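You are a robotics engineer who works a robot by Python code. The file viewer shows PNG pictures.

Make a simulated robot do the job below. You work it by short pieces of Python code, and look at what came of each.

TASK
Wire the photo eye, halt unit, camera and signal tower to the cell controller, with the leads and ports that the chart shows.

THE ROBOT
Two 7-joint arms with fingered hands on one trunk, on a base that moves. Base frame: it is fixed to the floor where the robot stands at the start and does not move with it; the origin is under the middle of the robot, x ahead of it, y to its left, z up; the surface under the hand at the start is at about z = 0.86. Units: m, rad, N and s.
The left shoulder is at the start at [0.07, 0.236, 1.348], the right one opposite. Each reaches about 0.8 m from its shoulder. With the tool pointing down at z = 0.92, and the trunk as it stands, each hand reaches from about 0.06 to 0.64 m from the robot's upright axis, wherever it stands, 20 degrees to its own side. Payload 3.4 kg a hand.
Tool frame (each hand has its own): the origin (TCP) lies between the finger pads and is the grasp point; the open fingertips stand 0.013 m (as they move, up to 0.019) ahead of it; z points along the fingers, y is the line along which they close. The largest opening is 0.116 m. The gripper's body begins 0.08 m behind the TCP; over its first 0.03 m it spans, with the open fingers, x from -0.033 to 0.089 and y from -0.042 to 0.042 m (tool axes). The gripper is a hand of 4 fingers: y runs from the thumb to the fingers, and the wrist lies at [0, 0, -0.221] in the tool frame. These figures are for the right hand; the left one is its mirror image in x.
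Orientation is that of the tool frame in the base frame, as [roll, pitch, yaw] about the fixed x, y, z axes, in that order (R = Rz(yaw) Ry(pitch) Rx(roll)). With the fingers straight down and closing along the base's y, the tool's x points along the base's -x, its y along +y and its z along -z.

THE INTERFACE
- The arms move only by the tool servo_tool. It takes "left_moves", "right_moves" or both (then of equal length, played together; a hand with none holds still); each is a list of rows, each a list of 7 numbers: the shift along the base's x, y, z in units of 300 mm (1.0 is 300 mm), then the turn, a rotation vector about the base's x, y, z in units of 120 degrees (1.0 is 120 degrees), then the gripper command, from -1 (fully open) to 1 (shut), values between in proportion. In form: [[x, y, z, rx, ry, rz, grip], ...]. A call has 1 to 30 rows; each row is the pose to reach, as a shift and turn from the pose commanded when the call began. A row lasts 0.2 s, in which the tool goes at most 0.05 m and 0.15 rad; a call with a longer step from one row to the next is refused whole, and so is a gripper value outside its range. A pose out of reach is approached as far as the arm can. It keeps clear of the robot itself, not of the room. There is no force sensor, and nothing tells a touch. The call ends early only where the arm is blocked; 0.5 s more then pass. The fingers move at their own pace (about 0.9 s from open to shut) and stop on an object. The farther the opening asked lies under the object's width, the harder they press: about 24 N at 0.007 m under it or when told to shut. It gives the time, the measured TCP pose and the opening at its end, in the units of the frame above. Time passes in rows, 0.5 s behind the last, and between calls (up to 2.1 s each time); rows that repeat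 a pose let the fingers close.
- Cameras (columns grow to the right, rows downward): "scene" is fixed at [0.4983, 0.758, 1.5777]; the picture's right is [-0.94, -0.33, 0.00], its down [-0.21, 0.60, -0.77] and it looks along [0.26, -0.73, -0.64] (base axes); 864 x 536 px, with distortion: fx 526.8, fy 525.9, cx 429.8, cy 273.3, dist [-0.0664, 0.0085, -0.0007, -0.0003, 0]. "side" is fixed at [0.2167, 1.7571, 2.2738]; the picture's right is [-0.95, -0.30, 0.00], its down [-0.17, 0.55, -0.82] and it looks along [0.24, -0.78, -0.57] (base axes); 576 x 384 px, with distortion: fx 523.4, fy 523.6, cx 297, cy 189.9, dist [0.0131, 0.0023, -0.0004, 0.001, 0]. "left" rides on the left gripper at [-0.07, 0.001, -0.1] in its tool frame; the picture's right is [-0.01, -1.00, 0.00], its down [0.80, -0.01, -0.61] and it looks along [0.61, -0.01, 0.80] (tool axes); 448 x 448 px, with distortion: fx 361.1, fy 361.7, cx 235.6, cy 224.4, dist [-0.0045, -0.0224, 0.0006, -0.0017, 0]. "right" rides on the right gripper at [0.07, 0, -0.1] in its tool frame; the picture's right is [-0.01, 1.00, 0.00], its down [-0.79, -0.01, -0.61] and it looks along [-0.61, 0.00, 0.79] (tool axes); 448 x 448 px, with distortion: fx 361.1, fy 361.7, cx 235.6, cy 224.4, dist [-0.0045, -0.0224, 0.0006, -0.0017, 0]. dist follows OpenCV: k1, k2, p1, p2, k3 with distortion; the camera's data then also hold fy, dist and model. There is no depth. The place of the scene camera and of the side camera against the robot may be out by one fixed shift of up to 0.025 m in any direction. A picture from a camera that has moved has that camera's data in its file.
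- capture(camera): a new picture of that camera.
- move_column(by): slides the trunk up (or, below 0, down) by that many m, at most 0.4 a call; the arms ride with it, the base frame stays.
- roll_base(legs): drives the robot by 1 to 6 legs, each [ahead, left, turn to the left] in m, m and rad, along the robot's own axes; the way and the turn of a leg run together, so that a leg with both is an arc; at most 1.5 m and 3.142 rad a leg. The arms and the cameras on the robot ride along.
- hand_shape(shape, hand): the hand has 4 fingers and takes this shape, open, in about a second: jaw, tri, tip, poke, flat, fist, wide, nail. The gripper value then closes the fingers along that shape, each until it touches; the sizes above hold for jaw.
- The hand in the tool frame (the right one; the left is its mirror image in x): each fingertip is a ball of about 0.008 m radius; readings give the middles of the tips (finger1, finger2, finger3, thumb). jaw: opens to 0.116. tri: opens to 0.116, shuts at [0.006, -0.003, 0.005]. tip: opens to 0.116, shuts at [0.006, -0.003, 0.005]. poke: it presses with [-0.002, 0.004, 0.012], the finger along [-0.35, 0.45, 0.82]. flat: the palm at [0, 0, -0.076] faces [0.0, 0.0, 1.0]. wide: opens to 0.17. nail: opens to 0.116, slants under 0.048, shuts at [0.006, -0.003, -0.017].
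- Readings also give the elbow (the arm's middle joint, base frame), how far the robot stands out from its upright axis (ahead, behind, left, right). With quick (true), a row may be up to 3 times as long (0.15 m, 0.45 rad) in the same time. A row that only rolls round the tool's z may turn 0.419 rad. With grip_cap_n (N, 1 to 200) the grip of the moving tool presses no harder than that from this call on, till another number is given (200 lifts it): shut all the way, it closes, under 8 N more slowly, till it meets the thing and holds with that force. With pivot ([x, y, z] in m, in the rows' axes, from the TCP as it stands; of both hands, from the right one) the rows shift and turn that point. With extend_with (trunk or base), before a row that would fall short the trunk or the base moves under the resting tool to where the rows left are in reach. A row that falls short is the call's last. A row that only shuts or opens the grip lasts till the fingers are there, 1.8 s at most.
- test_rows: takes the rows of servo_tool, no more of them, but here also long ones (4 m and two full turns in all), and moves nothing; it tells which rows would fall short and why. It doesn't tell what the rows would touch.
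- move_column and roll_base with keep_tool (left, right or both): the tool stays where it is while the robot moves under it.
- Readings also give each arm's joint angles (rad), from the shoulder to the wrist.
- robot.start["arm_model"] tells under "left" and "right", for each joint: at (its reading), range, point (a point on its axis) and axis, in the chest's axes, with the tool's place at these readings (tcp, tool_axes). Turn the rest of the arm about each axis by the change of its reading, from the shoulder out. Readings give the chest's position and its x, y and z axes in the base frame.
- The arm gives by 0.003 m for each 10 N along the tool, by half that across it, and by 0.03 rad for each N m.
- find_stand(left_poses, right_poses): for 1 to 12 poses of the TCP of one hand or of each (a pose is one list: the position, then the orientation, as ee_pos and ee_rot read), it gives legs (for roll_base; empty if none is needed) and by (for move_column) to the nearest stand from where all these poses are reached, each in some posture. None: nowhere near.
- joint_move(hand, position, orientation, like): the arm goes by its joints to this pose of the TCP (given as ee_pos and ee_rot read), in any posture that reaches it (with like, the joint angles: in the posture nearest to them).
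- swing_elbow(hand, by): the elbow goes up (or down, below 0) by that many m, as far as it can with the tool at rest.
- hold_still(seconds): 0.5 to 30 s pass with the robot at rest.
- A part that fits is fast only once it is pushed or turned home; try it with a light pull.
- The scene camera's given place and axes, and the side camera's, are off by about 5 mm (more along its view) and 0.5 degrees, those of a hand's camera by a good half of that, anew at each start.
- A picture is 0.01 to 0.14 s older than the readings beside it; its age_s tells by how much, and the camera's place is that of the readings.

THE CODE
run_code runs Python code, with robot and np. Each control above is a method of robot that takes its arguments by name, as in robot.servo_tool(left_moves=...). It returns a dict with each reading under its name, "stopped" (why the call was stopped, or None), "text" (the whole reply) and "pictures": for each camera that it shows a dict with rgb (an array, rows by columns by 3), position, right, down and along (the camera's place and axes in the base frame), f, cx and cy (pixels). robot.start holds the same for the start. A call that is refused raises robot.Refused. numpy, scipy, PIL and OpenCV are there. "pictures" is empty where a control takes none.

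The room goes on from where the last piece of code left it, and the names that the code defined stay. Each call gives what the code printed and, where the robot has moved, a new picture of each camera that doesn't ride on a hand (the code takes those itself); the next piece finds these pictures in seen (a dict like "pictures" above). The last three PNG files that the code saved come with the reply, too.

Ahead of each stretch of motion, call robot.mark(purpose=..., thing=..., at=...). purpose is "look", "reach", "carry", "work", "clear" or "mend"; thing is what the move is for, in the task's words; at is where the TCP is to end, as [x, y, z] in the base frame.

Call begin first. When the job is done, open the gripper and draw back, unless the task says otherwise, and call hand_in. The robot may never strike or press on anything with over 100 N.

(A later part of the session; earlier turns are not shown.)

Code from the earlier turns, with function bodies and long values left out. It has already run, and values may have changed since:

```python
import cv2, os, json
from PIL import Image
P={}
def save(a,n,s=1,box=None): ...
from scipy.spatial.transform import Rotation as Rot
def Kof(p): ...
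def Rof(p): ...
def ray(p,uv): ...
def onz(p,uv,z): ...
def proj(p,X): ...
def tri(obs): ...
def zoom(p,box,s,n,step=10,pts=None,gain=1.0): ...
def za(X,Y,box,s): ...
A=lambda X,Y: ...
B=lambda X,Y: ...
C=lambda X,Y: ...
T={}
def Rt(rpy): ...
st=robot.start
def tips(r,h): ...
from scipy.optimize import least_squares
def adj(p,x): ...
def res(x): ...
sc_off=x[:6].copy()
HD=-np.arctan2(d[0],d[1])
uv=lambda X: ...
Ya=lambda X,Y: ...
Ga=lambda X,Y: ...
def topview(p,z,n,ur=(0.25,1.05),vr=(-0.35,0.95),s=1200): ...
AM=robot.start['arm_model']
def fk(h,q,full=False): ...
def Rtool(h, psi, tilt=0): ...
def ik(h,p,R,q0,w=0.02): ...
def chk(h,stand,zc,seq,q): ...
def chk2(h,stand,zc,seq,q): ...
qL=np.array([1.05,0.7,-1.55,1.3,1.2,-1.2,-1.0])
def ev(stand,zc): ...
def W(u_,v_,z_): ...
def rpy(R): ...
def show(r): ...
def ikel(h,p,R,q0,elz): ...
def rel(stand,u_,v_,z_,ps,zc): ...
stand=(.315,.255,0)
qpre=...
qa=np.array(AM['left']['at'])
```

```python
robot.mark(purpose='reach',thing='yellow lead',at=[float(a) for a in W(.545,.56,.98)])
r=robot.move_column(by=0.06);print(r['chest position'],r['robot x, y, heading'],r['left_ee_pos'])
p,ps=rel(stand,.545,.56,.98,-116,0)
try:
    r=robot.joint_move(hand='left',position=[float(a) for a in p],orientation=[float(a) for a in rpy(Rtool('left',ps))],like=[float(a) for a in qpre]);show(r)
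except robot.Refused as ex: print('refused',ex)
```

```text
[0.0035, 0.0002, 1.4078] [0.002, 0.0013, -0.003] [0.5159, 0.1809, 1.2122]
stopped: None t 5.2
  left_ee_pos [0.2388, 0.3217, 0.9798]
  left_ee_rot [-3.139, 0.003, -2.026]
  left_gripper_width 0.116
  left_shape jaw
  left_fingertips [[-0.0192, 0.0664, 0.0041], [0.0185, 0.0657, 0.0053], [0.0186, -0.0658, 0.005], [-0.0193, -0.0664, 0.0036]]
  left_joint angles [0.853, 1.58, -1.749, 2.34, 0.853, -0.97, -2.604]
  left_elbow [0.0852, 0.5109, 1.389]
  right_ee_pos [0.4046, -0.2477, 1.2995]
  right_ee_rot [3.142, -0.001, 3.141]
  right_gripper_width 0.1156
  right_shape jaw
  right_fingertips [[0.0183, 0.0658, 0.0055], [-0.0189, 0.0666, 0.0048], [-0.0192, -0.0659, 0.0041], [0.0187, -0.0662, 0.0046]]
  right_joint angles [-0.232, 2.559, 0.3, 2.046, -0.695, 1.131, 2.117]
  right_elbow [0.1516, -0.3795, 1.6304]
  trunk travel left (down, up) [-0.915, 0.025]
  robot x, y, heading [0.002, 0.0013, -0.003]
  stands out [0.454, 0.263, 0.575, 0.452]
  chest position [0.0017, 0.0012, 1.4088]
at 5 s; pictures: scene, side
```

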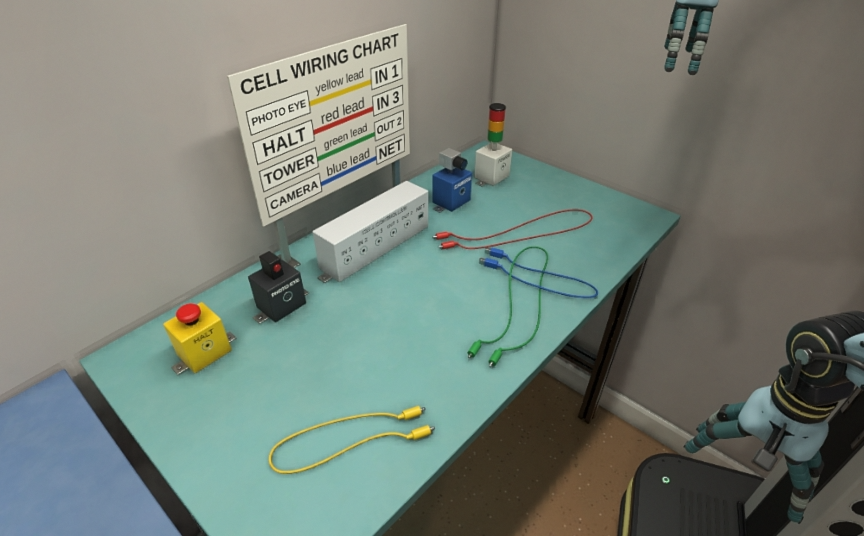

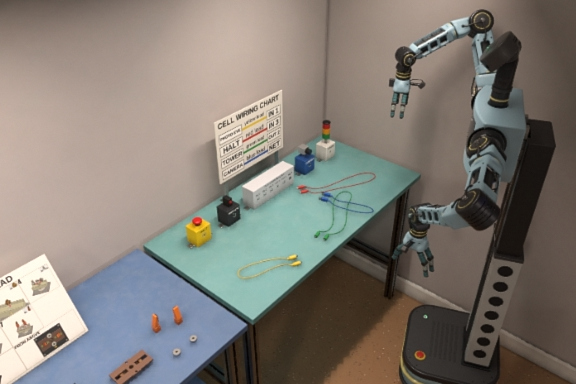

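```python
LOG=[]
def cap(*cams):
    o={}
    for c in cams:
        r=robot.capture(camera=c);p=r['pictures'][c];p['cam']=c;p['id']=len(LOG)
        p['rd']={k:v for k,v in r.items() if k not in('pictures','text')};LOG.append(p);o[c]=p
    return o if len(cams)>1 else o[cams[0]]
pre=cap('scene','right','left');print(pre['left']['rd'].keys())
x0,y0,h0=r['robot x, y, heading'];tgt=W(stand[0],stand[1],0)[:2]-[x0,y0]
tgt=np.array([[np.cos(h0),np.sin(h0)],[-np.sin(h0),np.cos(h0)]])@tgt;th=HD-h0
Vm=np.array([[np.sin(th),-(1-np.cos(th))],[1-np.cos(th),np.sin(th)]])/th
al=np.linalg.solve(Vm,tgt);print(tgt,al,th)
r=robot.roll_base(legs=[[float(al[0]),float(al[1]),float(th)]]);show(r)
print(uv(np.r_[r['robot x, y, heading'][:2],0]),uv(np.array(r['left_ee_pos'])))
c1=cap('scene','left','right','side')
save(c1['left']['rgb'],'a.png',2);save(c1['right']['rgb'],'b.png',2)
```

```text
dict_keys(['stopped', 'taken'])
[0.3857 0.1168] [0.3584 0.1896] -0.3847313788210232
stopped: None t 8.4
  left_ee_pos [0.7332, 0.329, 0.9795]
  left_ee_rot [3.14, 0.0, -2.409]
  left_gripper_width 0.116
  left_shape jaw
  left_fingertips [[-0.0192, 0.0664, 0.0041], [0.0185, 0.0657, 0.0053], [0.0186, -0.0658, 0.005], [-0.0193, -0.0664, 0.0036]]
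  left_joint angles [0.853, 1.58, -1.749, 2.339, 0.855, -0.969, -2.606]
  left_elbow [0.6584, 0.558, 1.3897]
  right_ee_pos [0.6742, -0.2617, 1.2979]
  right_ee_rot [-3.141, -0.005, 2.759]
  right_gripper_width 0.1156
  right_shape jaw
  right_fingertips [[0.0183, 0.0658, 0.0055], [-0.0189, 0.0666, 0.0048], [-0.0192, -0.0659, 0.0041], [0.0187, -0.0662, 0.0046]]
  right_joint angles [-0.234, 2.559, 0.3, 2.044, -0.695, 1.131, 2.117]
  right_elbow [0.3864, -0.2912, 1.6275]
  trunk travel left (down, up) [-0.916, 0.024]
  robot x, y, heading [0.3879, 0.1156, -0.379]
  stands out [0.456, 0.263, 0.576, 0.451]
  chest position [0.393, 0.1188, 1.4084]
[0.3154 0.2537 0.    ] [0.5544 0.5818 0.9795]
at 8 s; pictures: scene, side, a.png, b.png
```

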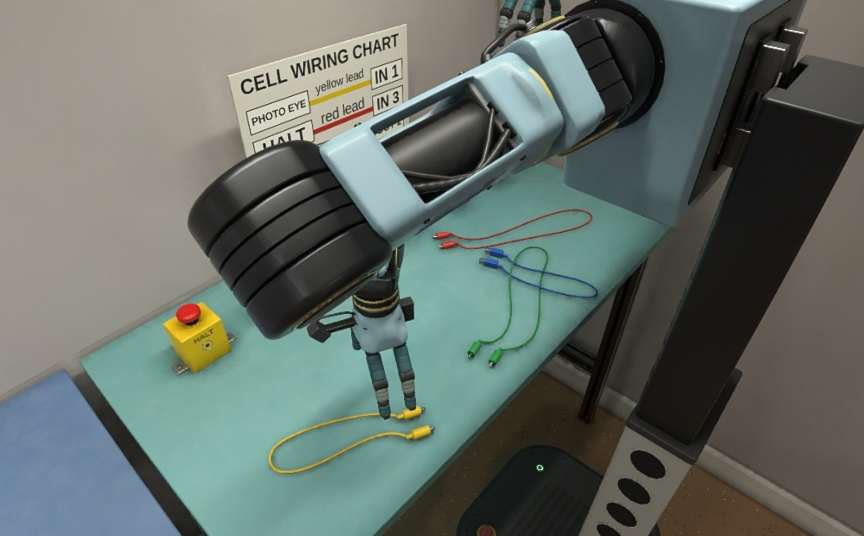

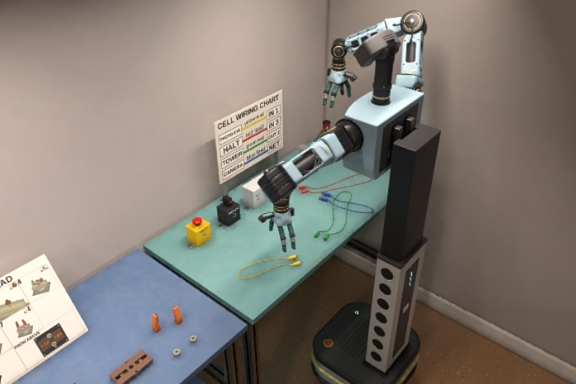

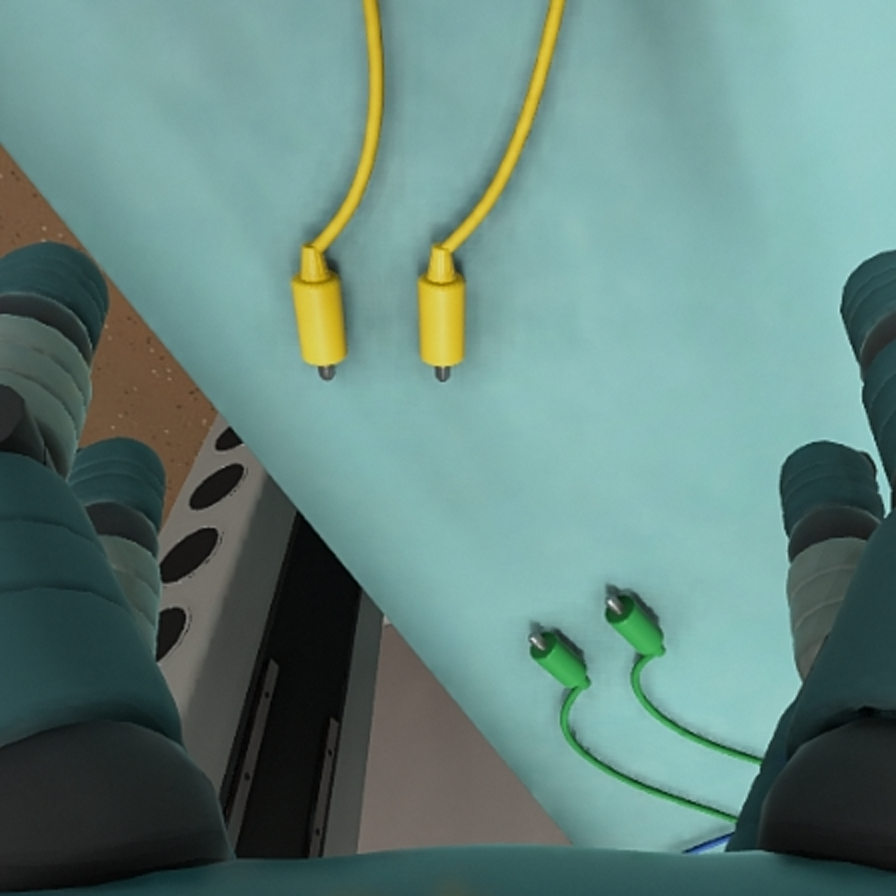

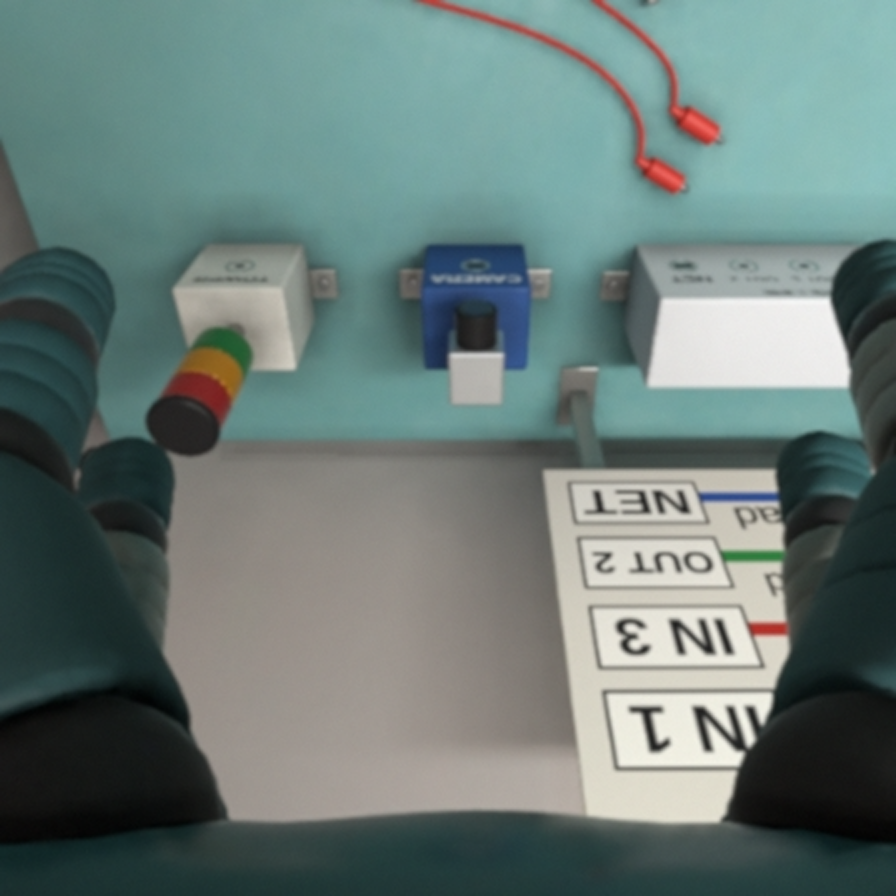

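```python
L=c1['left'];print(L['rd'])
def camtool(p,r,h):
    R=Rt(r[h+'_ee_rot']);return R.T@(p['position']-r[h+'_ee_pos']),Rof(p)@R
print(camtool(L,r,'left'));print(camtool(P['left'],st,'left'));print(camtool(c1['right'],r,'right'));print(camtool(P['right'],st,'right'))
zoom(L,(135,110,245,200),13,'a.png',step=5)
zoom(L,(255,285,345,355),14,'b.png',step=5)
zoom(c1['right'],(60,40,420,240),4,'c.png',pts=proj(c1['right'],[T[k] for k in T]))
```

```text
{'stopped': None, 'taken': ''}
(array([-0.0677,  0.0006, -0.0994]), array([[-0.0092, -1.    , -0.0036],
       [ 0.7944, -0.0051, -0.6073],
       [ 0.6073, -0.0084,  0.7944]]))
(array([-0.0687, -0.    , -0.1003]), array([[-0.0098, -1.    ,  0.0008],
       [ 0.7947, -0.0082, -0.607 ],
       [ 0.6069, -0.0054,  0.7947]]))
(array([ 0.07  ,  0.0004, -0.1001]), array([[-0.0078,  1.    , -0.0011],
       [-0.7935, -0.007 , -0.6086],
       [-0.6085, -0.0039,  0.7936]]))
(array([ 0.0708,  0.0006, -0.0987]), array([[-0.007 ,  1.    , -0.0028],
       [-0.7949, -0.0073, -0.6067],
       [-0.6067, -0.002 ,  0.7949]]))
at 8 s; pictures: a.png, b.png, c.png
```

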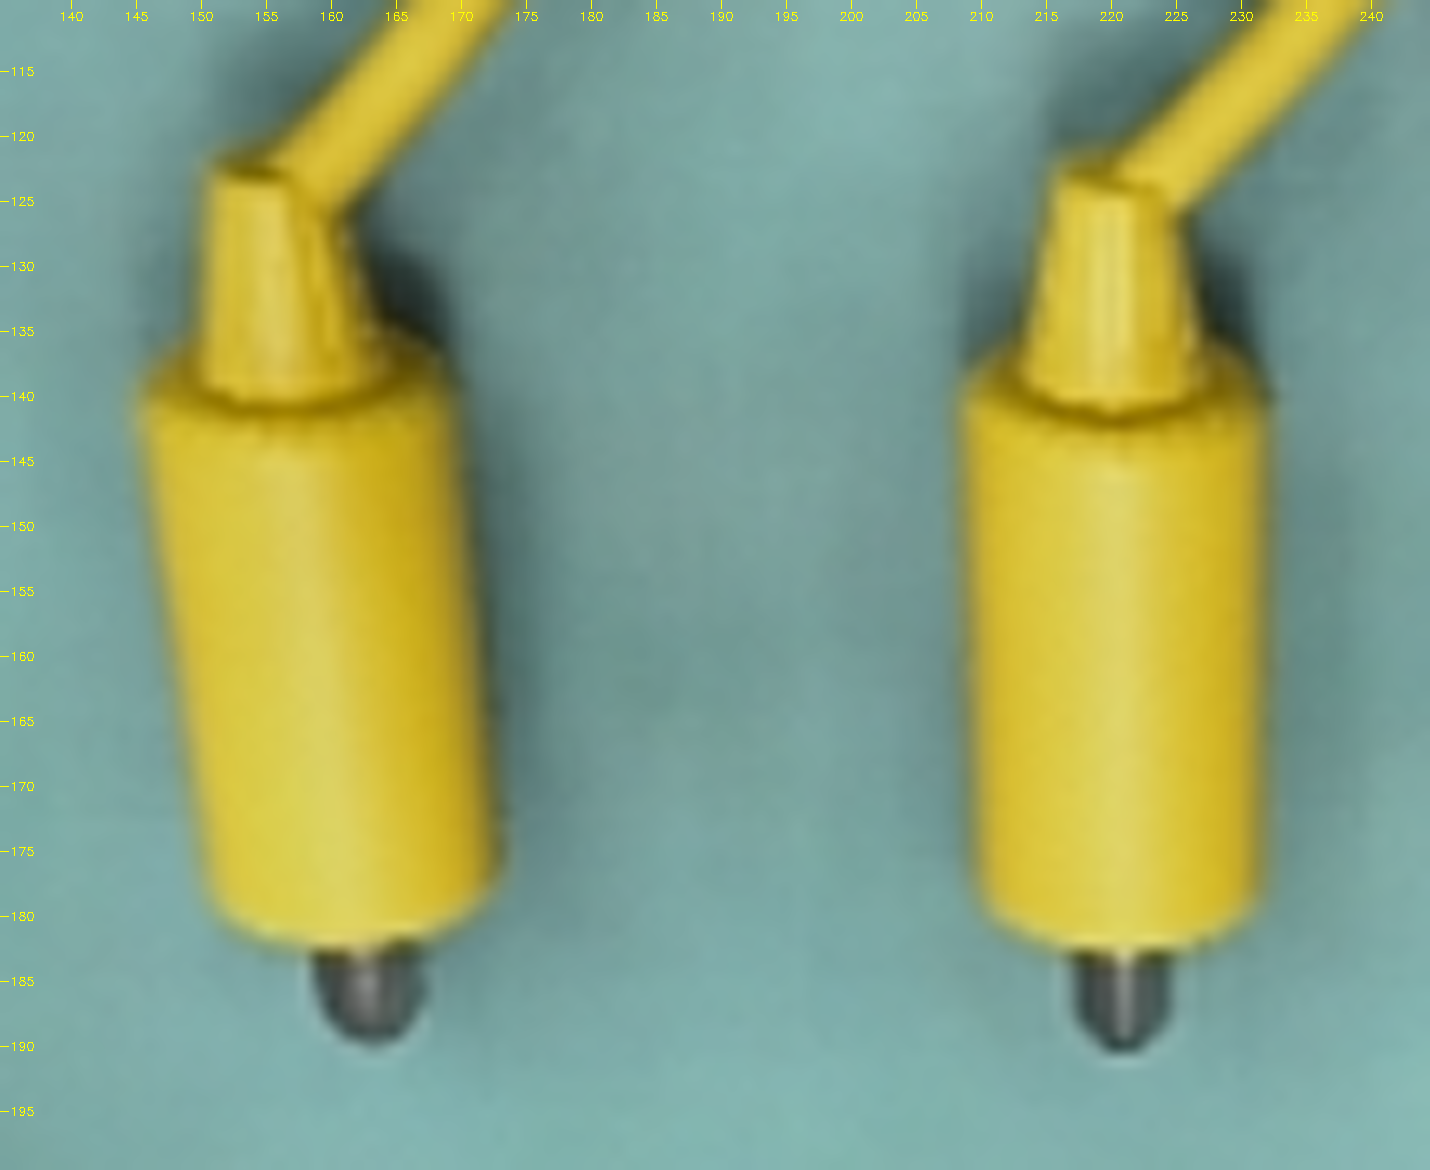

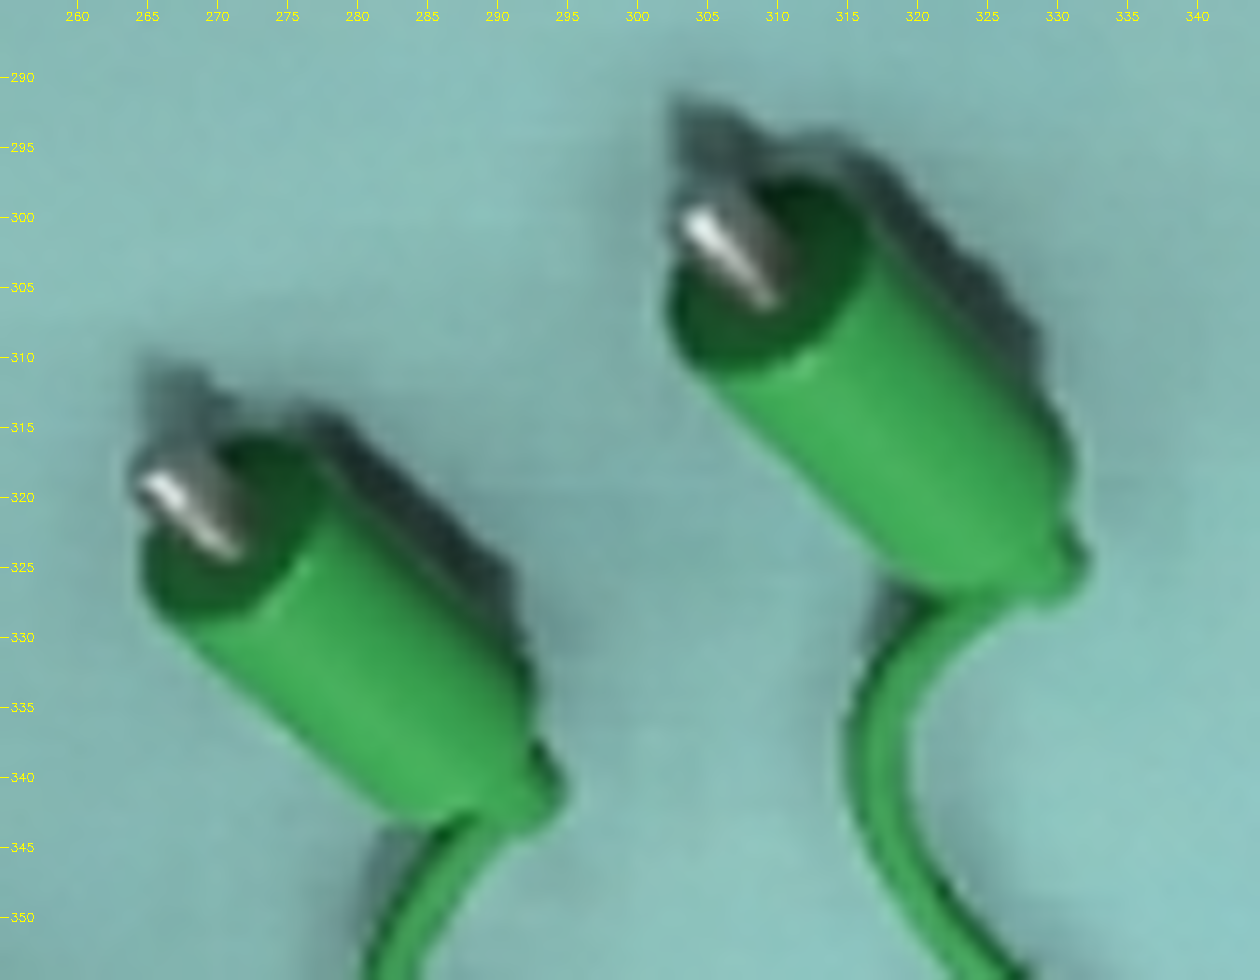

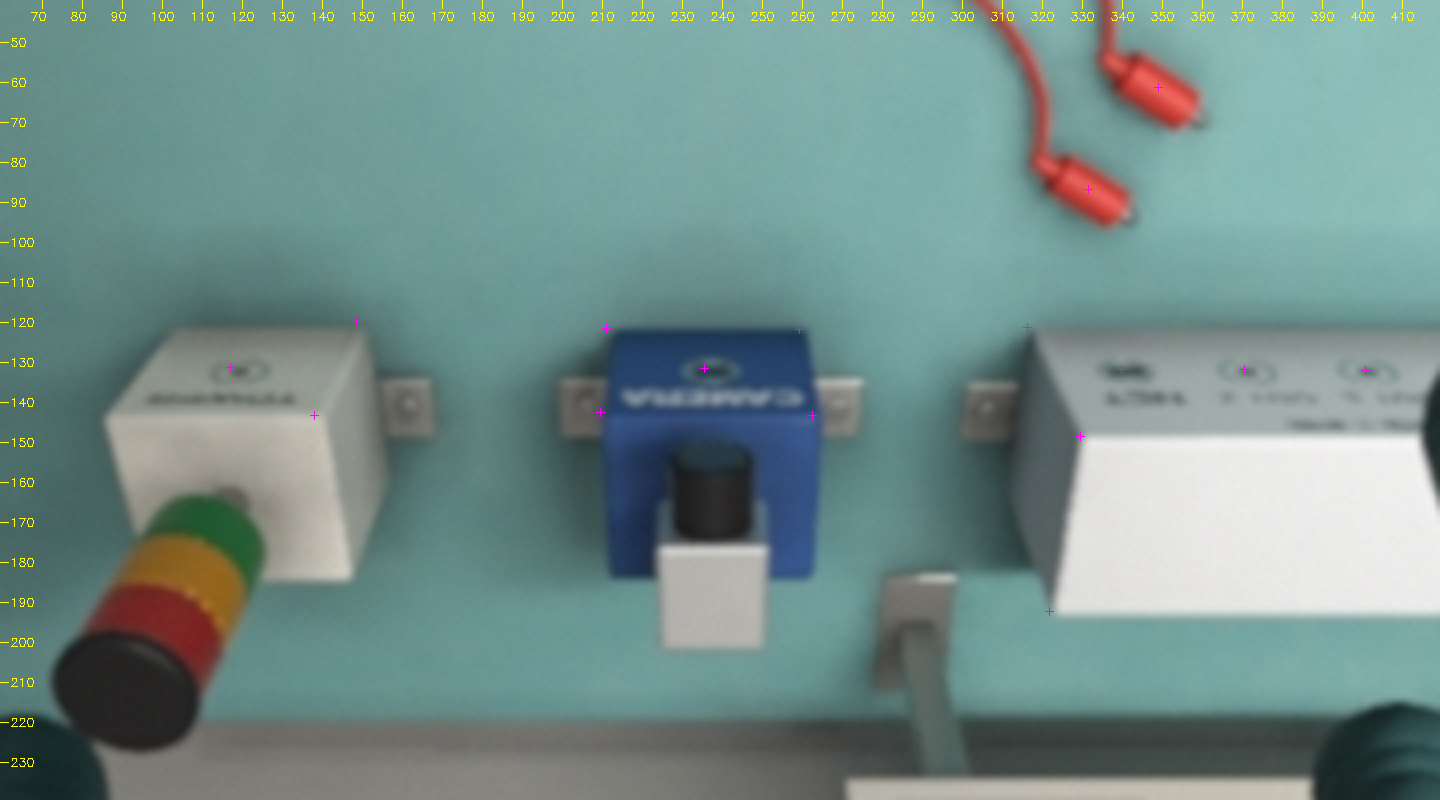

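```python
from scipy.ndimage import map_coordinates, gaussian_filter
def colr(p,col):
    a=p['rgb'].astype(float);R_,G_,B_=a[...,0],a[...,1],a[...,2];s=R_+G_+B_+30
    return {'y':(R_-B_)/s,'r':(R_-G_)/s,'g':(G_-0.5*B_-0.5*R_)/s+0.5*(G_-B_)/s,'b':(B_-G_)/s}[col]
def axes(yaw,pitch):
    f=np.array([np.cos(yaw)*np.cos(pitch),np.sin(yaw)*np.cos(pitch),np.sin(pitch)]);s=np.array([-np.sin(yaw),np.cos(yaw),0]);return f,s,np.cross(f,s)
ANG=np.linspace(0,2*np.pi,72,endpoint=False)
def circ(c,s,n,r): return c+r*(np.cos(ANG)[:,None]*s+np.sin(ANG)[:,None]*n)
def body_pts(x,r,l):
    f,s,n=axes(x[3],x[4]);return np.vstack([circ(x[:3]+f*l/2,s,n,r),circ(x[:3]-f*l/2,s,n,r)])
def hull(q):
    return q[cv2.convexHull(q.astype(np.float32),returnPoints=False)[:,0]]
def sdist(H,E):
    a=H;b=np.roll(H,-1,0);t=b-a;ln=np.linalg.norm(t,axis=1);ok=ln>1e-6;a=a[ok];t=t[ok]/ln[ok,None]
    n=np.c_[t[:,1],-t[:,0]];n*=np.sign(((a-H.mean(0))*n).sum(1))[:,None]
    return (E@n.T-(a*n).sum(1)).max(1)
def samp(H,step=1.0):
    b=np.roll(H,-1,0);ln=np.linalg.norm(b-H,axis=1);cs=np.r_[0,np.cumsum(ln)];ss=np.arange(0,cs[-1],step)
    i=np.clip(np.searchsorted(cs,ss,'right')-1,0,len(H)-1);t=(b-H)[i]/np.maximum(ln[i,None],1e-9);pt=H[i]+t*(ss-cs[i])[:,None]
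    n=np.c_[t[:,1],-t[:,0]];n*=np.sign(((pt-H.mean(0))*n).sum(1))[:,None];return pt,n
def edges(p,col,H,w=4,excl=None,minc=0.08):
    C_=colr(p,col);pt,n=samp(H);ts=np.arange(-w,w+.01,.2);o=[]
    for a,b in zip(pt,n):
        if excl is not None and any(sdist(h,a[None])[0]<1.5 for h in excl):continue
        q=a+ts[:,None]*b;v=map_coordinates(C_,[q[:,1],q[:,0]],order=1,mode='nearest')
        g=gaussian_filter(np.gradient(v),2.5);k=np.argmin(g)
        if k<3 or k>len(ts)-4 or v[max(k-8,0)]-v[min(k+8,len(ts)-1)]<minc:continue
        dk=0.5*(g[k-1]-g[k+1])/(g[k-1]-2*g[k]+g[k+1]);o.append(a+(ts[k]+dk*.2)*b)
    return np.array(o).reshape(-1,2)
DIM=dict(r=.0075,l=.028,lp=.009,rp=.0026,ls=.01)
def relief_pts(x):
    f,s,n=axes(x[3],x[4]);return np.vstack([circ(x[:3]-f*DIM['l']/2,s,n,.0045),circ(x[:3]-f*(DIM['l']/2+DIM['ls']),s,n,.0035)])
def pin_pts(x):
    f,s,n=axes(x[3],x[4]);return np.vstack([circ(x[:3]+f*DIM['l']/2,s,n,DIM['rp']),circ(x[:3]+f*(DIM['l']/2+DIM['lp']),s,n,DIM['rp'])])
def overlay(p,polys,n,pts=None,s=10,m=15,box=None,gain=1):
    al=np.vstack(polys)
    if box is None: box=[int(max(al[:,0].min()-m,0)),int(max(al[:,1].min()-m,0)),int(min(al[:,0].max()+m,p['rgb'].shape[1])),int(min(al[:,1].max()+m,p['rgb'].shape[0]))]
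    zoom(p,box,s,n,step=10,gain=gain);a=np.array(Image.open(n));tr_=lambda q:(q-box[:2]+.5)*s
    for H in polys:cv2.polylines(a,[np.round(tr_(H)).astype(np.int32)],True,(255,0,255),1)
    if pts is not None:
        for q in pts:cv2.circle(a,tuple(int(v) for v in tr_(q)),1,(255,255,255),-1)
    Image.fromarray(a).save(n)
def fit_table(p,col,x,zc,free_dim=False,it=4):
    x=np.array(x,float);x[2]=zc;x[4]=0;r_,l_=DIM['r'],DIM['l']
    for k in range(it):
        E=edges(p,col,hull(proj(p,body_pts(x,r_,l_))),w=[6,4,3,2.5][min(k,3)],excl=[hull(proj(p,relief_pts(x)))])
        def f(y):
            xx=np.array([y[0],y[1],zc,y[2],0]);return sdist(hull(proj(p,body_pts(xx,*((y[3],y[4]) if free_dim else (r_,l_))))),E)
        s=least_squares(f,[x[0],x[1],x[3]]+([r_,l_] if free_dim else []),loss='soft_l1',f_scale=.3,x_scale=[.001,.001,.03]+([.001,.001] if free_dim else []))
        x=np.array([s.x[0],s.x[1],zc,s.x[2],0])
        if free_dim:r_,l_=s.x[3:]
    return x,r_,l_,E,np.sqrt(np.mean(s.fun**2))
def pl(x): return np.r_[uv(x[:3]),np.degrees(x[3]-HD),np.degrees(x[4])]
out=[];Es=[]
for q,ps in[((220.5,160),-116),((159,159),-116)]:
    c=onz(L,q,.8705);x,r_,l_,E,e=fit_table(L,'y',np.r_[c,np.radians(ps)+HD,0],.8705,True);print(pl(x),r_,l_,e,len(E))
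    out+=[hull(proj(L,body_pts(x,r_,l_))),hull(proj(L,pin_pts(x))),hull(proj(L,relief_pts(x)))];Es.append(E)
    S2=adj(pre['scene'],sc_off);x,r_,l_,E,e=fit_table(S2,'y',x,.8705,True);print('scene',pl(x),r_,l_,e,len(E))
overlay(L,out,'a.png',np.vstack(Es))
for q,ps in[((318,314),102),((279.5,331),102)]:
    c=onz(L,q,.8705);x,r_,l_,E,e=fit_table(L,'g',np.r_[c,np.radians(ps)+HD,0],.8705,True);print(pl(x),r_,l_,e,len(E))
    x,r_,l_,E,e=fit_table(S2,'g',x,.8705,True);print('scene',pl(x),r_,l_,e,len(E))
```

```text
[   0.5293    0.55      0.8705 -116.2537    0.    ] 0.007265457463669831 0.02617551082789307 0.26291727579875407 111
scene [   0.6086    0.7105    0.8705 -116.0252    0.    ] 0.0077212613385222095 0.3930036015626395 0.2599255190460193 46
[   0.4944    0.5668    0.8705 -116.2326    0.    ] 0.007349121267108845 0.026192465163801536 0.3024256608457209 113
scene [   0.6667    0.9338    0.8705 -115.0712    0.    ] 0.007696060160924734 0.8464150393880727 0.6155110483640994 100
[  0.5392   0.3787   0.8705 102.2256   0.    ] 0.006891491447852439 0.02619035655336838 0.20699941059607738 63
scene [  4.0702 -15.3005   0.8705 102.6975   0.    ] 0.006741633110403798 32.16024043569307 0.5981231641949547 44
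[  0.4995   0.3695   0.8705 101.9836   0.    ] 0.006874435438100407 0.02595533804362698 0.19526555213509822 61
scene [  0.4184   0.7248   0.8705 102.6251   0.    ] 0.006841325269805938 0.7625764138827613 0.1597499196388372 33
at 8 s; pictures: a.png
```

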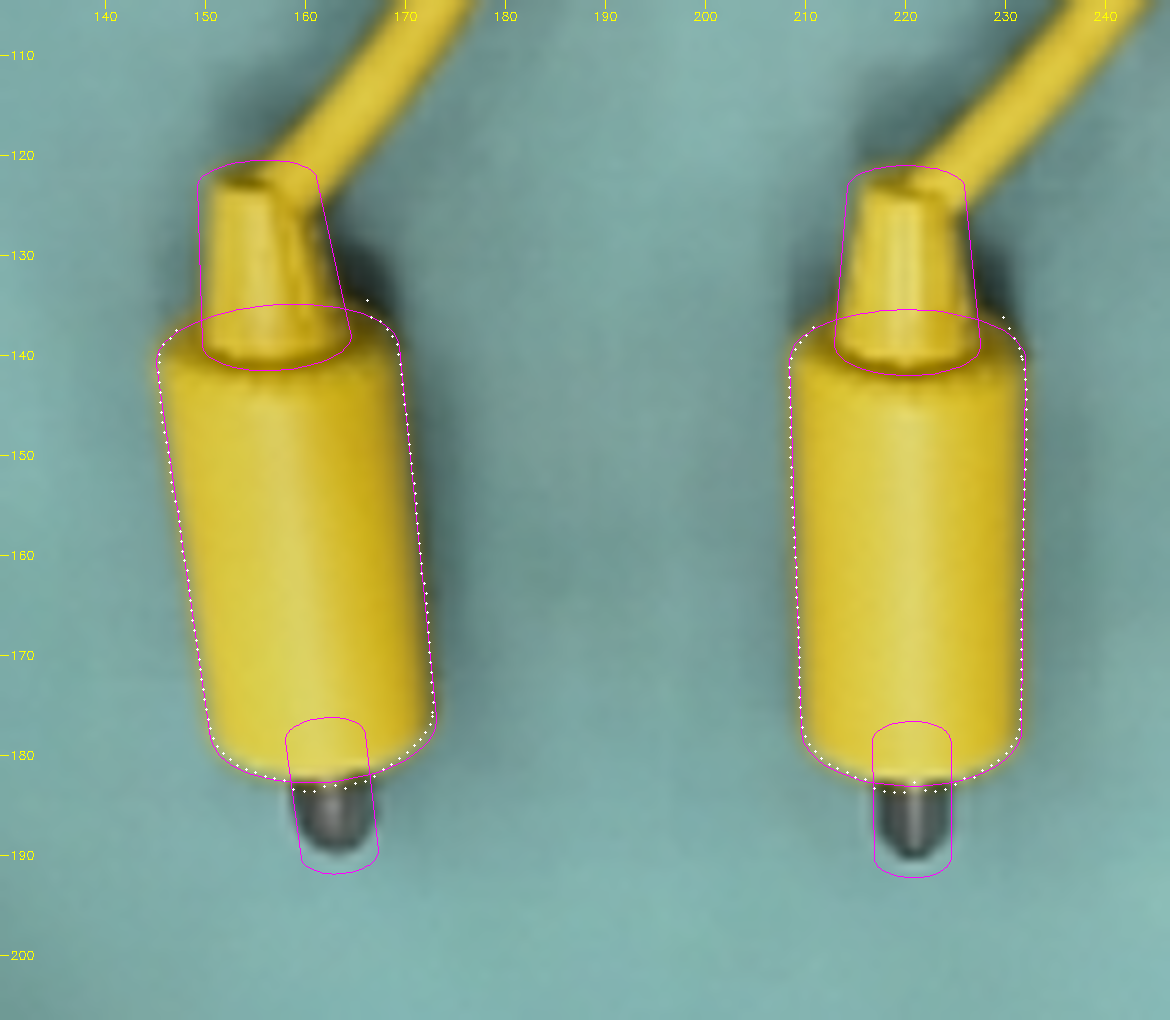

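```python
DIM.update(r=.0071,l=.026,lp=.0085,rp=.0025)
G=lambda w: float(np.clip(1-2*w/0.116,-1,1))
MNT={'left':[],'right':[]}
CMD={};GR={'left':-1.,'right':-1.};LAST={'r':r}
def pose(r,h): return np.array(r[h+'_ee_pos']),Rt(r[h+'_ee_rot'])
for h in('left','right'):CMD[h]=pose(r,h)
MNT['left']+=[camtool(L,r,'left'),camtool(P['left'],st,'left')];MNT['right']+=[camtool(c1['right'],r,'right'),camtool(P['right'],st,'right')]
def mkrows(h,way,v=0.035,w=0.12,minn=2,ease=True):
    # way: list of (p,R,grip); smooth path from the commanded pose
    from scipy.interpolate import PchipInterpolator
    p0,R0=CMD[h];X=[np.r_[0,0,0,0,0,0,GR[h]]]
    for p,R,g in way:X.append(np.r_[p-p0,Rot.from_matrix(R@R0.T).as_rotvec(),GR[h] if g is None else g])
    X=np.array(X);d=np.diff(X,axis=0);seg=np.maximum(np.maximum(np.linalg.norm(d[:,:3],axis=1)/v,np.linalg.norm(d[:,3:6],axis=1)/w),1e-3)
    s=np.r_[0,np.cumsum(seg)];F=PchipInterpolator(s,X) if len(X)>2 else (lambda t:X[0]+np.outer(t/s[-1],X[1]-X[0]))
    n=max(minn,int(np.ceil(s[-1]*(1.15 if ease else 1))))
    while True:
        t=np.arange(1,n+1)/n
        if ease:t=0.55*t+0.45*(3*t**2-2*t**3)
        Y=F(t*s[-1]);D=np.diff(np.vstack([X[:1],Y]),axis=0)
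        if np.linalg.norm(D[:,:3],axis=1).max()<.048 and np.linalg.norm(D[:,3:6],axis=1).max()<.145:break
        n+=1
    rows=np.c_[Y[:,:3]/.3,Y[:,3:6]/np.radians(120),np.clip(Y[:,6],-1,1)];return rows.tolist()
def test(h,way,**k):
    rows=mkrows(h,way,**k);t=robot.test_rows(**{h+'_moves':rows});print(len(rows),t['text']);return t
def go(h,way,hold=0,opts={},**k):
    rows=mkrows(h,way,**k);rows+=[rows[-1]]*hold
    r=robot.servo_tool(**{h+'_moves':rows},**opts);LAST['r']=r
    CMD[h]=(np.array(way[-1][0]),way[-1][1]);GR[h]=rows[-1][6]
    p,R=pose(r,h);print('rows',len(rows),'stopped',r['stopped'],'t',r['clock'],'tcp uv',uv(p),'err mm',(uv(p-CMD[h][0])*1000).round(1),'rot err',Rot.from_matrix(R@CMD[h][1].T).as_rotvec().round(3),'w',r[h+'_gripper_width'],'q',r[h+'_joint angles'],'chest z',r['chest position'][2])
    return r
def look(h):
    p=cap(h);p['r']=LAST['r'];MNT[h].append(camtool(p,LAST['r'],h));return p
def mark(pu,th,at):robot.mark(purpose=pu,thing=th,at=[round(float(a),4) for a in at])
PIN={'left':np.array([.019,0,.005]),'right':np.array([-.019,0,.005])}
def tcp_for(h,pt,R): return pt-R@PIN[h]
xy1,_,_,_,_=fit_table(L,'y',np.r_[W(.5293,.55,0),np.radians(-116.25)+HD,0],.8705)
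f,s,n=axes(xy1[3],0);Rg=Rtool('left',xy1[3]);pg=tcp_for('left',xy1[:3]-.002*f,Rg)
way=[(pg+[0,0,.035],Rg,G(.025))]
test('left',way,minn=5)
mark('reach','yellow lead',pg)
r=go('left',way,minn=5,hold=1);print(r['left_fingertips'])
L2=look('left');sc=cap('scene');save(L2['rgb'],'a.png',2);zoom(sc,(320,300,480,450),7,'b.png')
```

```text
5 every row is in reach
left fingertips at the last pose, as now bent (base frame): [[0.681, 0.384, 0.906], [0.653, 0.359, 0.906], [0.741, 0.26, 0.906], [0.769, 0.285, 0.906]]
rows 6 stopped None t 10.1 tcp uv [0.5367 0.5668 0.9111] err mm [-1.8 -1.9  0.6] rot err [-0.002  0.001 -0.001] w 0.0291 q [0.73, 1.382, -1.817, 2.161, 0.661, -0.866, -2.449] chest z 1.4101
[[-0.0192, 0.0223, 0.004], [0.0194, 0.0214, 0.0036], [0.0198, -0.0222, 0.0042], [-0.0187, -0.0197, 0.0037]]
at 10 s; pictures: scene, side, a.png, b.png
```

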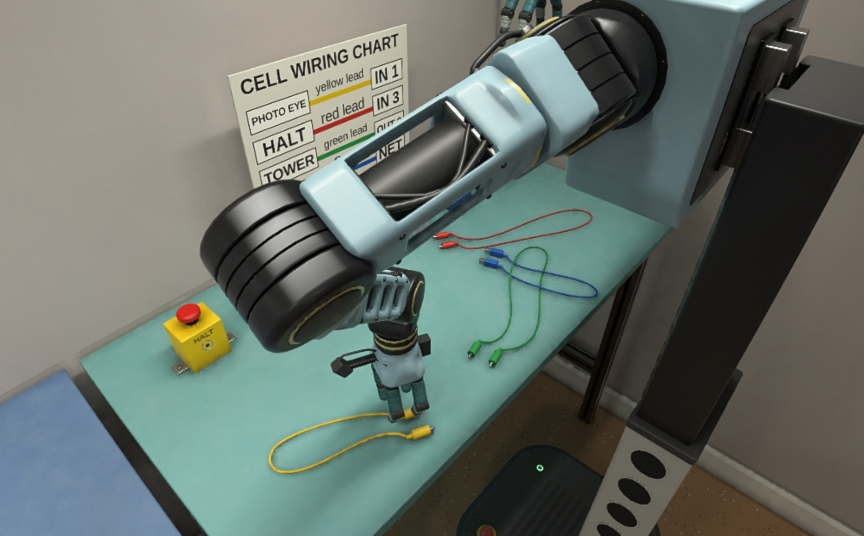

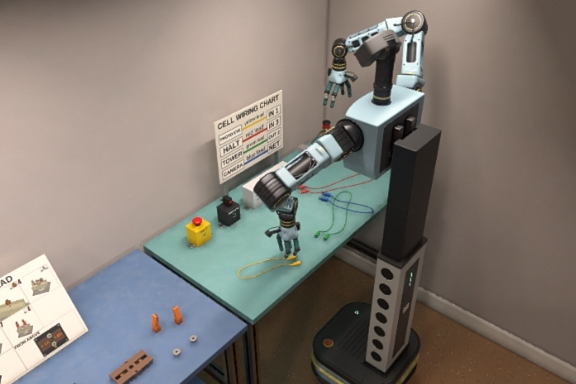

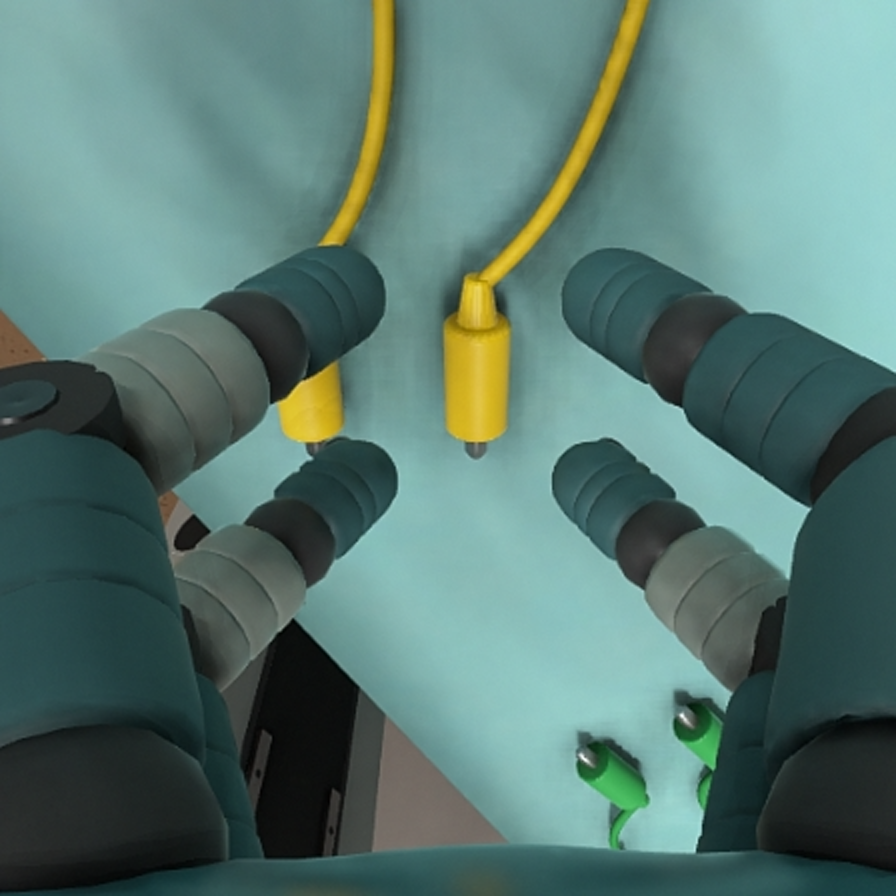

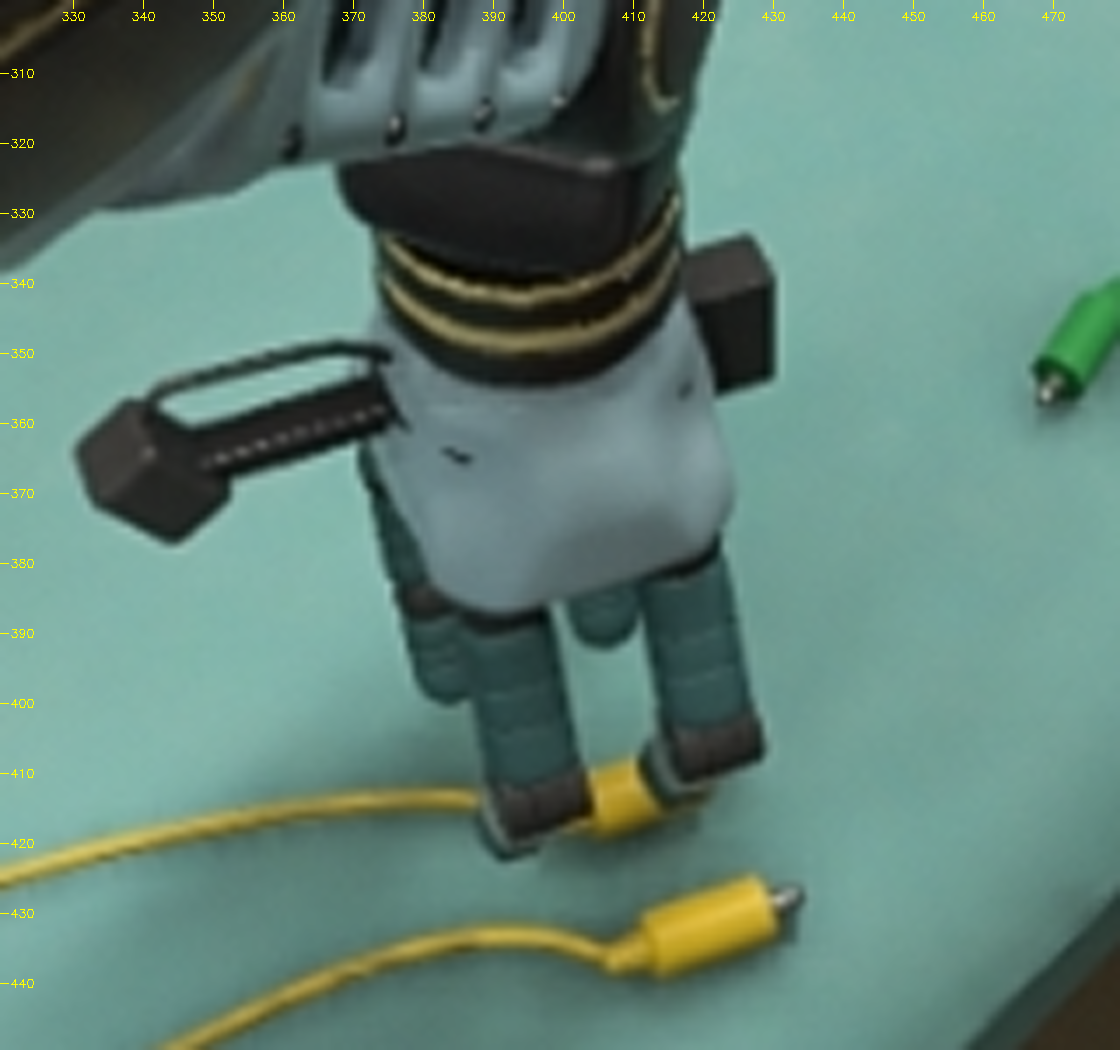

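```python
def fit_multi(views,x,free=('x','y','z','yaw'),dims=False,it=3,w0=4):
    x=np.array(x,float);idx=[['x','y','z','yaw','pitch'].index(k) for k in free];r_,l_=DIM['r'],DIM['l']
    for k in range(it):
        Es=[edges(p,col,hull(proj(p,body_pts(x,r_,l_))),w=[w0,3,2.5][min(k,2)],excl=[hull(proj(p,relief_pts(x)))]+list(ex)) for p,col,ex in views]
        def f(y):
            xx=x.copy();xx[idx]=y[:len(idx)]
            return np.concatenate([sdist(hull(proj(v[0],body_pts(xx,*(y[-2:] if dims else (r_,l_))))),E) for v,E in zip(views,Es)])
        s=least_squares(f,list(x[idx])+([r_,l_] if dims else []),loss='soft_l1',f_scale=.3,x_scale=list(np.array([.001,.001,.001,.03,.03])[idx])+([.001,.001] if dims else []))
        x[idx]=s.x[:len(idx)]
        if dims:r_,l_=s.x[-2:]
    return x,r_,l_,Es,np.sqrt(np.mean(s.fun**2))
x,r_,l_,Es,e=fit_multi([(L,'y',[]),(L2,'y',[])],xy1,dims=True);print(pl(x),r_,l_,e);xy1=x
xg=np.r_[W(.4995,.3695,.8705),np.radians(102)+HD,0]
x,r_,l_,Es2,e=fit_multi([(L,'g',[]),(L2,'g',[])],xg,dims=True);print('green',pl(x),r_,l_,e)
for p in (L,L2):
    x,r_,l_,E,e=fit_table(p,'y',xy1,.8705,True);print(pl(x),r_,l_,e)
print(MNT['left'][-1])
tp=tips(L2['r'],'left')
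def sph(p,c,r_):
    d=c-p['position'];d/=np.linalg.norm(d);s=np.cross(d,[1,0,0]);s/=np.linalg.norm(s);return proj(p,circ(c,s,np.cross(d,s),r_))
overlay(L2,[hull(proj(L2,body_pts(xy1,.0071,.026)))]+[sph(L2,c,.008) for c in tp],'a.png',Es[1],s=6)
```

```text
[   0.5349    0.5596    0.8887 -116.023     0.    ] 0.006353706827036932 0.027819419334448387 0.45421092502033555
green [  0.4938   0.344    0.8542 101.9044   0.    ] 0.007461631797624177 0.036296899752714384 0.40217945657815823
[ -13.5778  -27.9328    0.8705 -116.3485    0.    ] 0.007273651958239997 63.60358053094678 0.44432777090289227
[   0.5345    0.5582    0.8705 -115.8595    0.    ] 0.007246646454941033 0.0396759749577843 0.34247567503361376
(array([-0.0703,  0.0001, -0.0994]), array([[-0.0099, -1.    , -0.0003],
       [ 0.7956, -0.0078, -0.6058],
       [ 0.6058, -0.0063,  0.7956]]))
at 10 s; pictures: a.png
```

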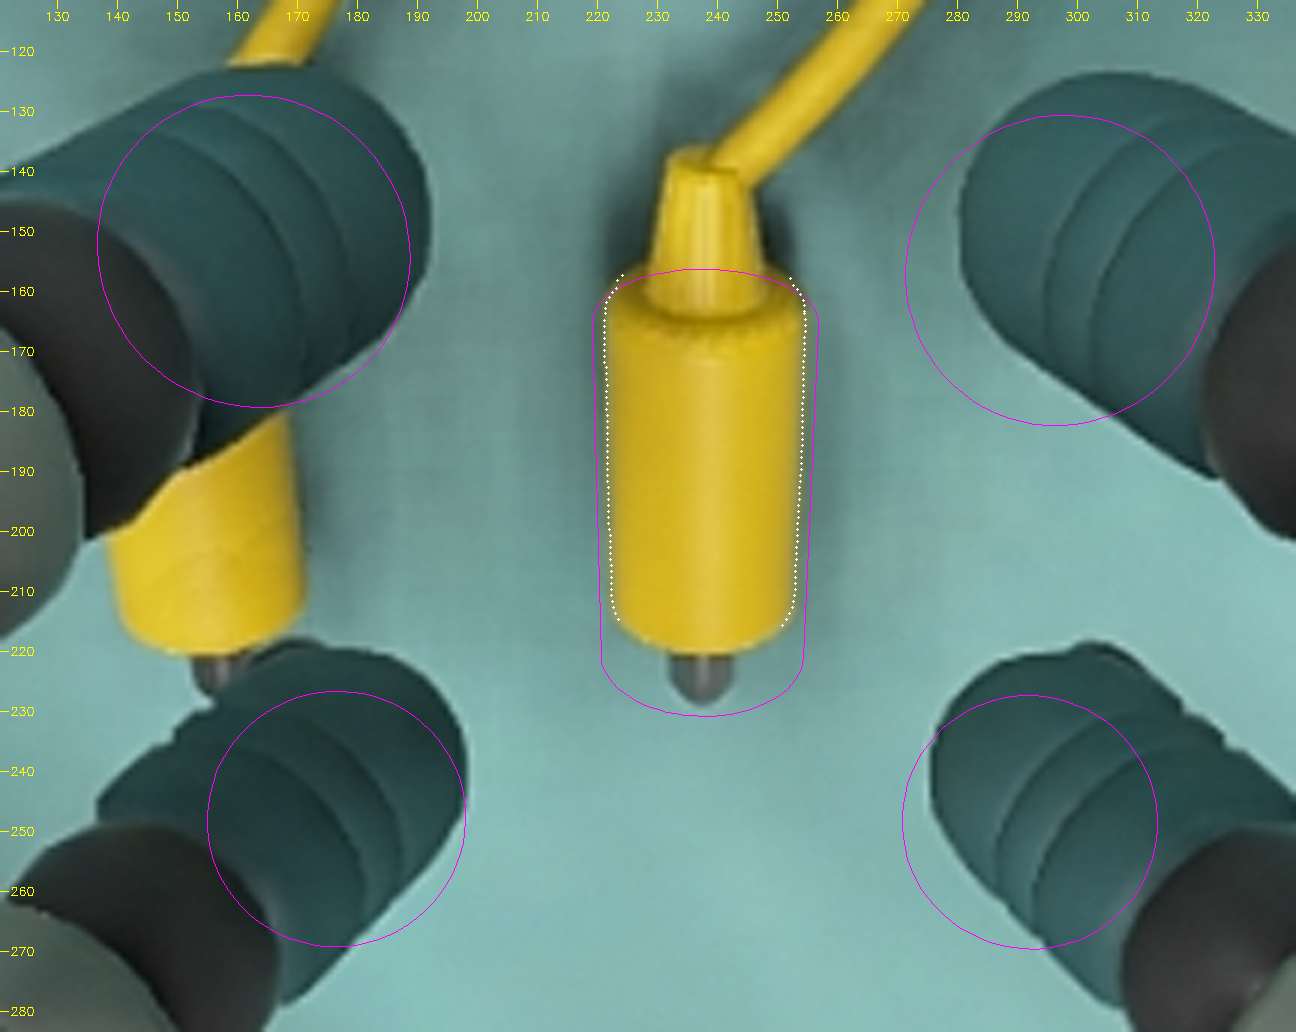

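```python
def fit1(p,col,q,psd,zc,dims=True,excl=[],it=5):
    x=np.r_[onz(p,q,zc),np.radians(psd)+HD,0];r_,l_=DIM['r'],DIM['l']
    for k in range(it):
        E=edges(p,col,hull(proj(p,body_pts(x,r_,l_))),w=[7,5,3,2.5,2.5][min(k,4)],excl=[hull(proj(p,relief_pts(x)))]+list(excl))
        x0=x.copy()
        def f(y):
            xx=np.array([y[0],y[1],zc,y[2],0]);return np.r_[sdist(hull(proj(p,body_pts(xx,y[3],y[4]))),E),(y[3]-DIM['r'])/(.002 if dims and k>1 else 1e-5),(y[4]-DIM['l'])/(.003 if dims and k>1 else 1e-5),(y[:2]-x0[:2])/.02]
        s=least_squares(f,[x[0],x[1],x[3],r_,l_],loss='soft_l1',f_scale=.4,x_scale=[.001,.001,.03,.001,.001])
        x=np.array([s.x[0],s.x[1],zc,s.x[2],0]);r_,l_=s.x[3:]
    return x,r_,l_,E,np.sqrt(np.mean(s.fun[:len(E)]**2))
OB={}
for nm,p,col,q,psd in[('y1L',L,'y',(220.5,160),-116),('y1L2',L2,'y',(238,189),-116),('y2L',L,'y',(159,159),-116),('g2L',L,'g',(279.5,331),102),('g2L2',L2,'g',(303,386),102),('g1L',L,'g',(318,314),102),
   ('y1S',S2,'y',(411.5,412),-116),('y2S',S2,'y',(421,432),-116),('g1S',S2,'g',(473.5,349),102),('g2S',S2,'g',(494.5,357),102)]:
    x,r_,l_,E,e=fit1(p,col,q,psd,.8705);OB[nm]=(p,x,E);print(nm,pl(x),round(r_,5),round(l_,5),round(e,2),len(E))
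for a,b in[('y1L','y1L2'),('g2L','g2L2'),('y1L','y1S'),('y1L2','y1S'),('g2L','g2S')]:
    print(a,b,[uv(t) if i==0 else t for i,t in enumerate(tri([(OB[k][0],proj(OB[k][0],OB[k][1][:3])) for k in(a,b)]))])
print(uv(L['position']),uv(L2['position']),uv(L2['position']-L['position']))
print(cap('left')['position']-L2['position'])
```

```text
y1L [   0.5293    0.55      0.8705 -116.2494    0.    ] 0.00726 0.02628 0.27 112
y1L2 [   0.5314    0.5519    0.8705 -115.848     0.    ] 0.00724 0.0261 0.33 154
y2L [   0.4944    0.5668    0.8705 -116.2256    0.    ] 0.00735 0.02627 0.3 114
g2L [  0.4995   0.3695   0.8705 101.9741   0.    ] 0.00688 0.02595 0.19 61
g2L2 [  0.502    0.372    0.8705 101.4507   0.    ] 0.0068 0.02788 0.41 76
g1L [  0.5392   0.3787   0.8705 102.2528   0.    ] 0.00689 0.02609 0.2 63
y1S [   0.5281    0.5454    0.8705 -116.6577    0.    ] 0.00774 0.02594 0.22 45
y2S [   0.4932    0.5623    0.8705 -116.45      0.    ] 0.0077 0.02652 0.26 48
g1S [  0.5386   0.3735   0.8705 102.4041   0.    ] 0.00685 0.02601 0.13 28
g2S [  0.4995   0.3633   0.8705 102.0332   0.    ] 0.00692 0.026 0.43 30
y1L y1L2 [array([0.5265, 0.5435, 0.8556]), [array([ 1.3, -0.7]), array([-1.8,  1. ])]]
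g2L g2L2 [array([0.4991, 0.3647, 0.8667]), [array([ 1. , -0.4]), array([-1.2,  0.5])]]
y1L y1S [array([0.5285, 0.547 , 0.8691]), [array([1.1, 3.2]), array([-0.9,  1. ])]]
y1L2 y1S [array([0.5299, 0.5458, 0.8653]), [array([2.6, 5.3]), array([-1. ,  1.5])]]
g2L g2S [array([0.499 , 0.3641, 0.8687]), [array([1.4, 1.7]), array([-0.1,  1.1])]]
[0.5834 0.6429 1.0789] [0.5678 0.6302 1.0104] [-0.0156 -0.0128 -0.0685]
[0. 0. 0.]
at 10 s; pictures: none, as the robot has not moved
```

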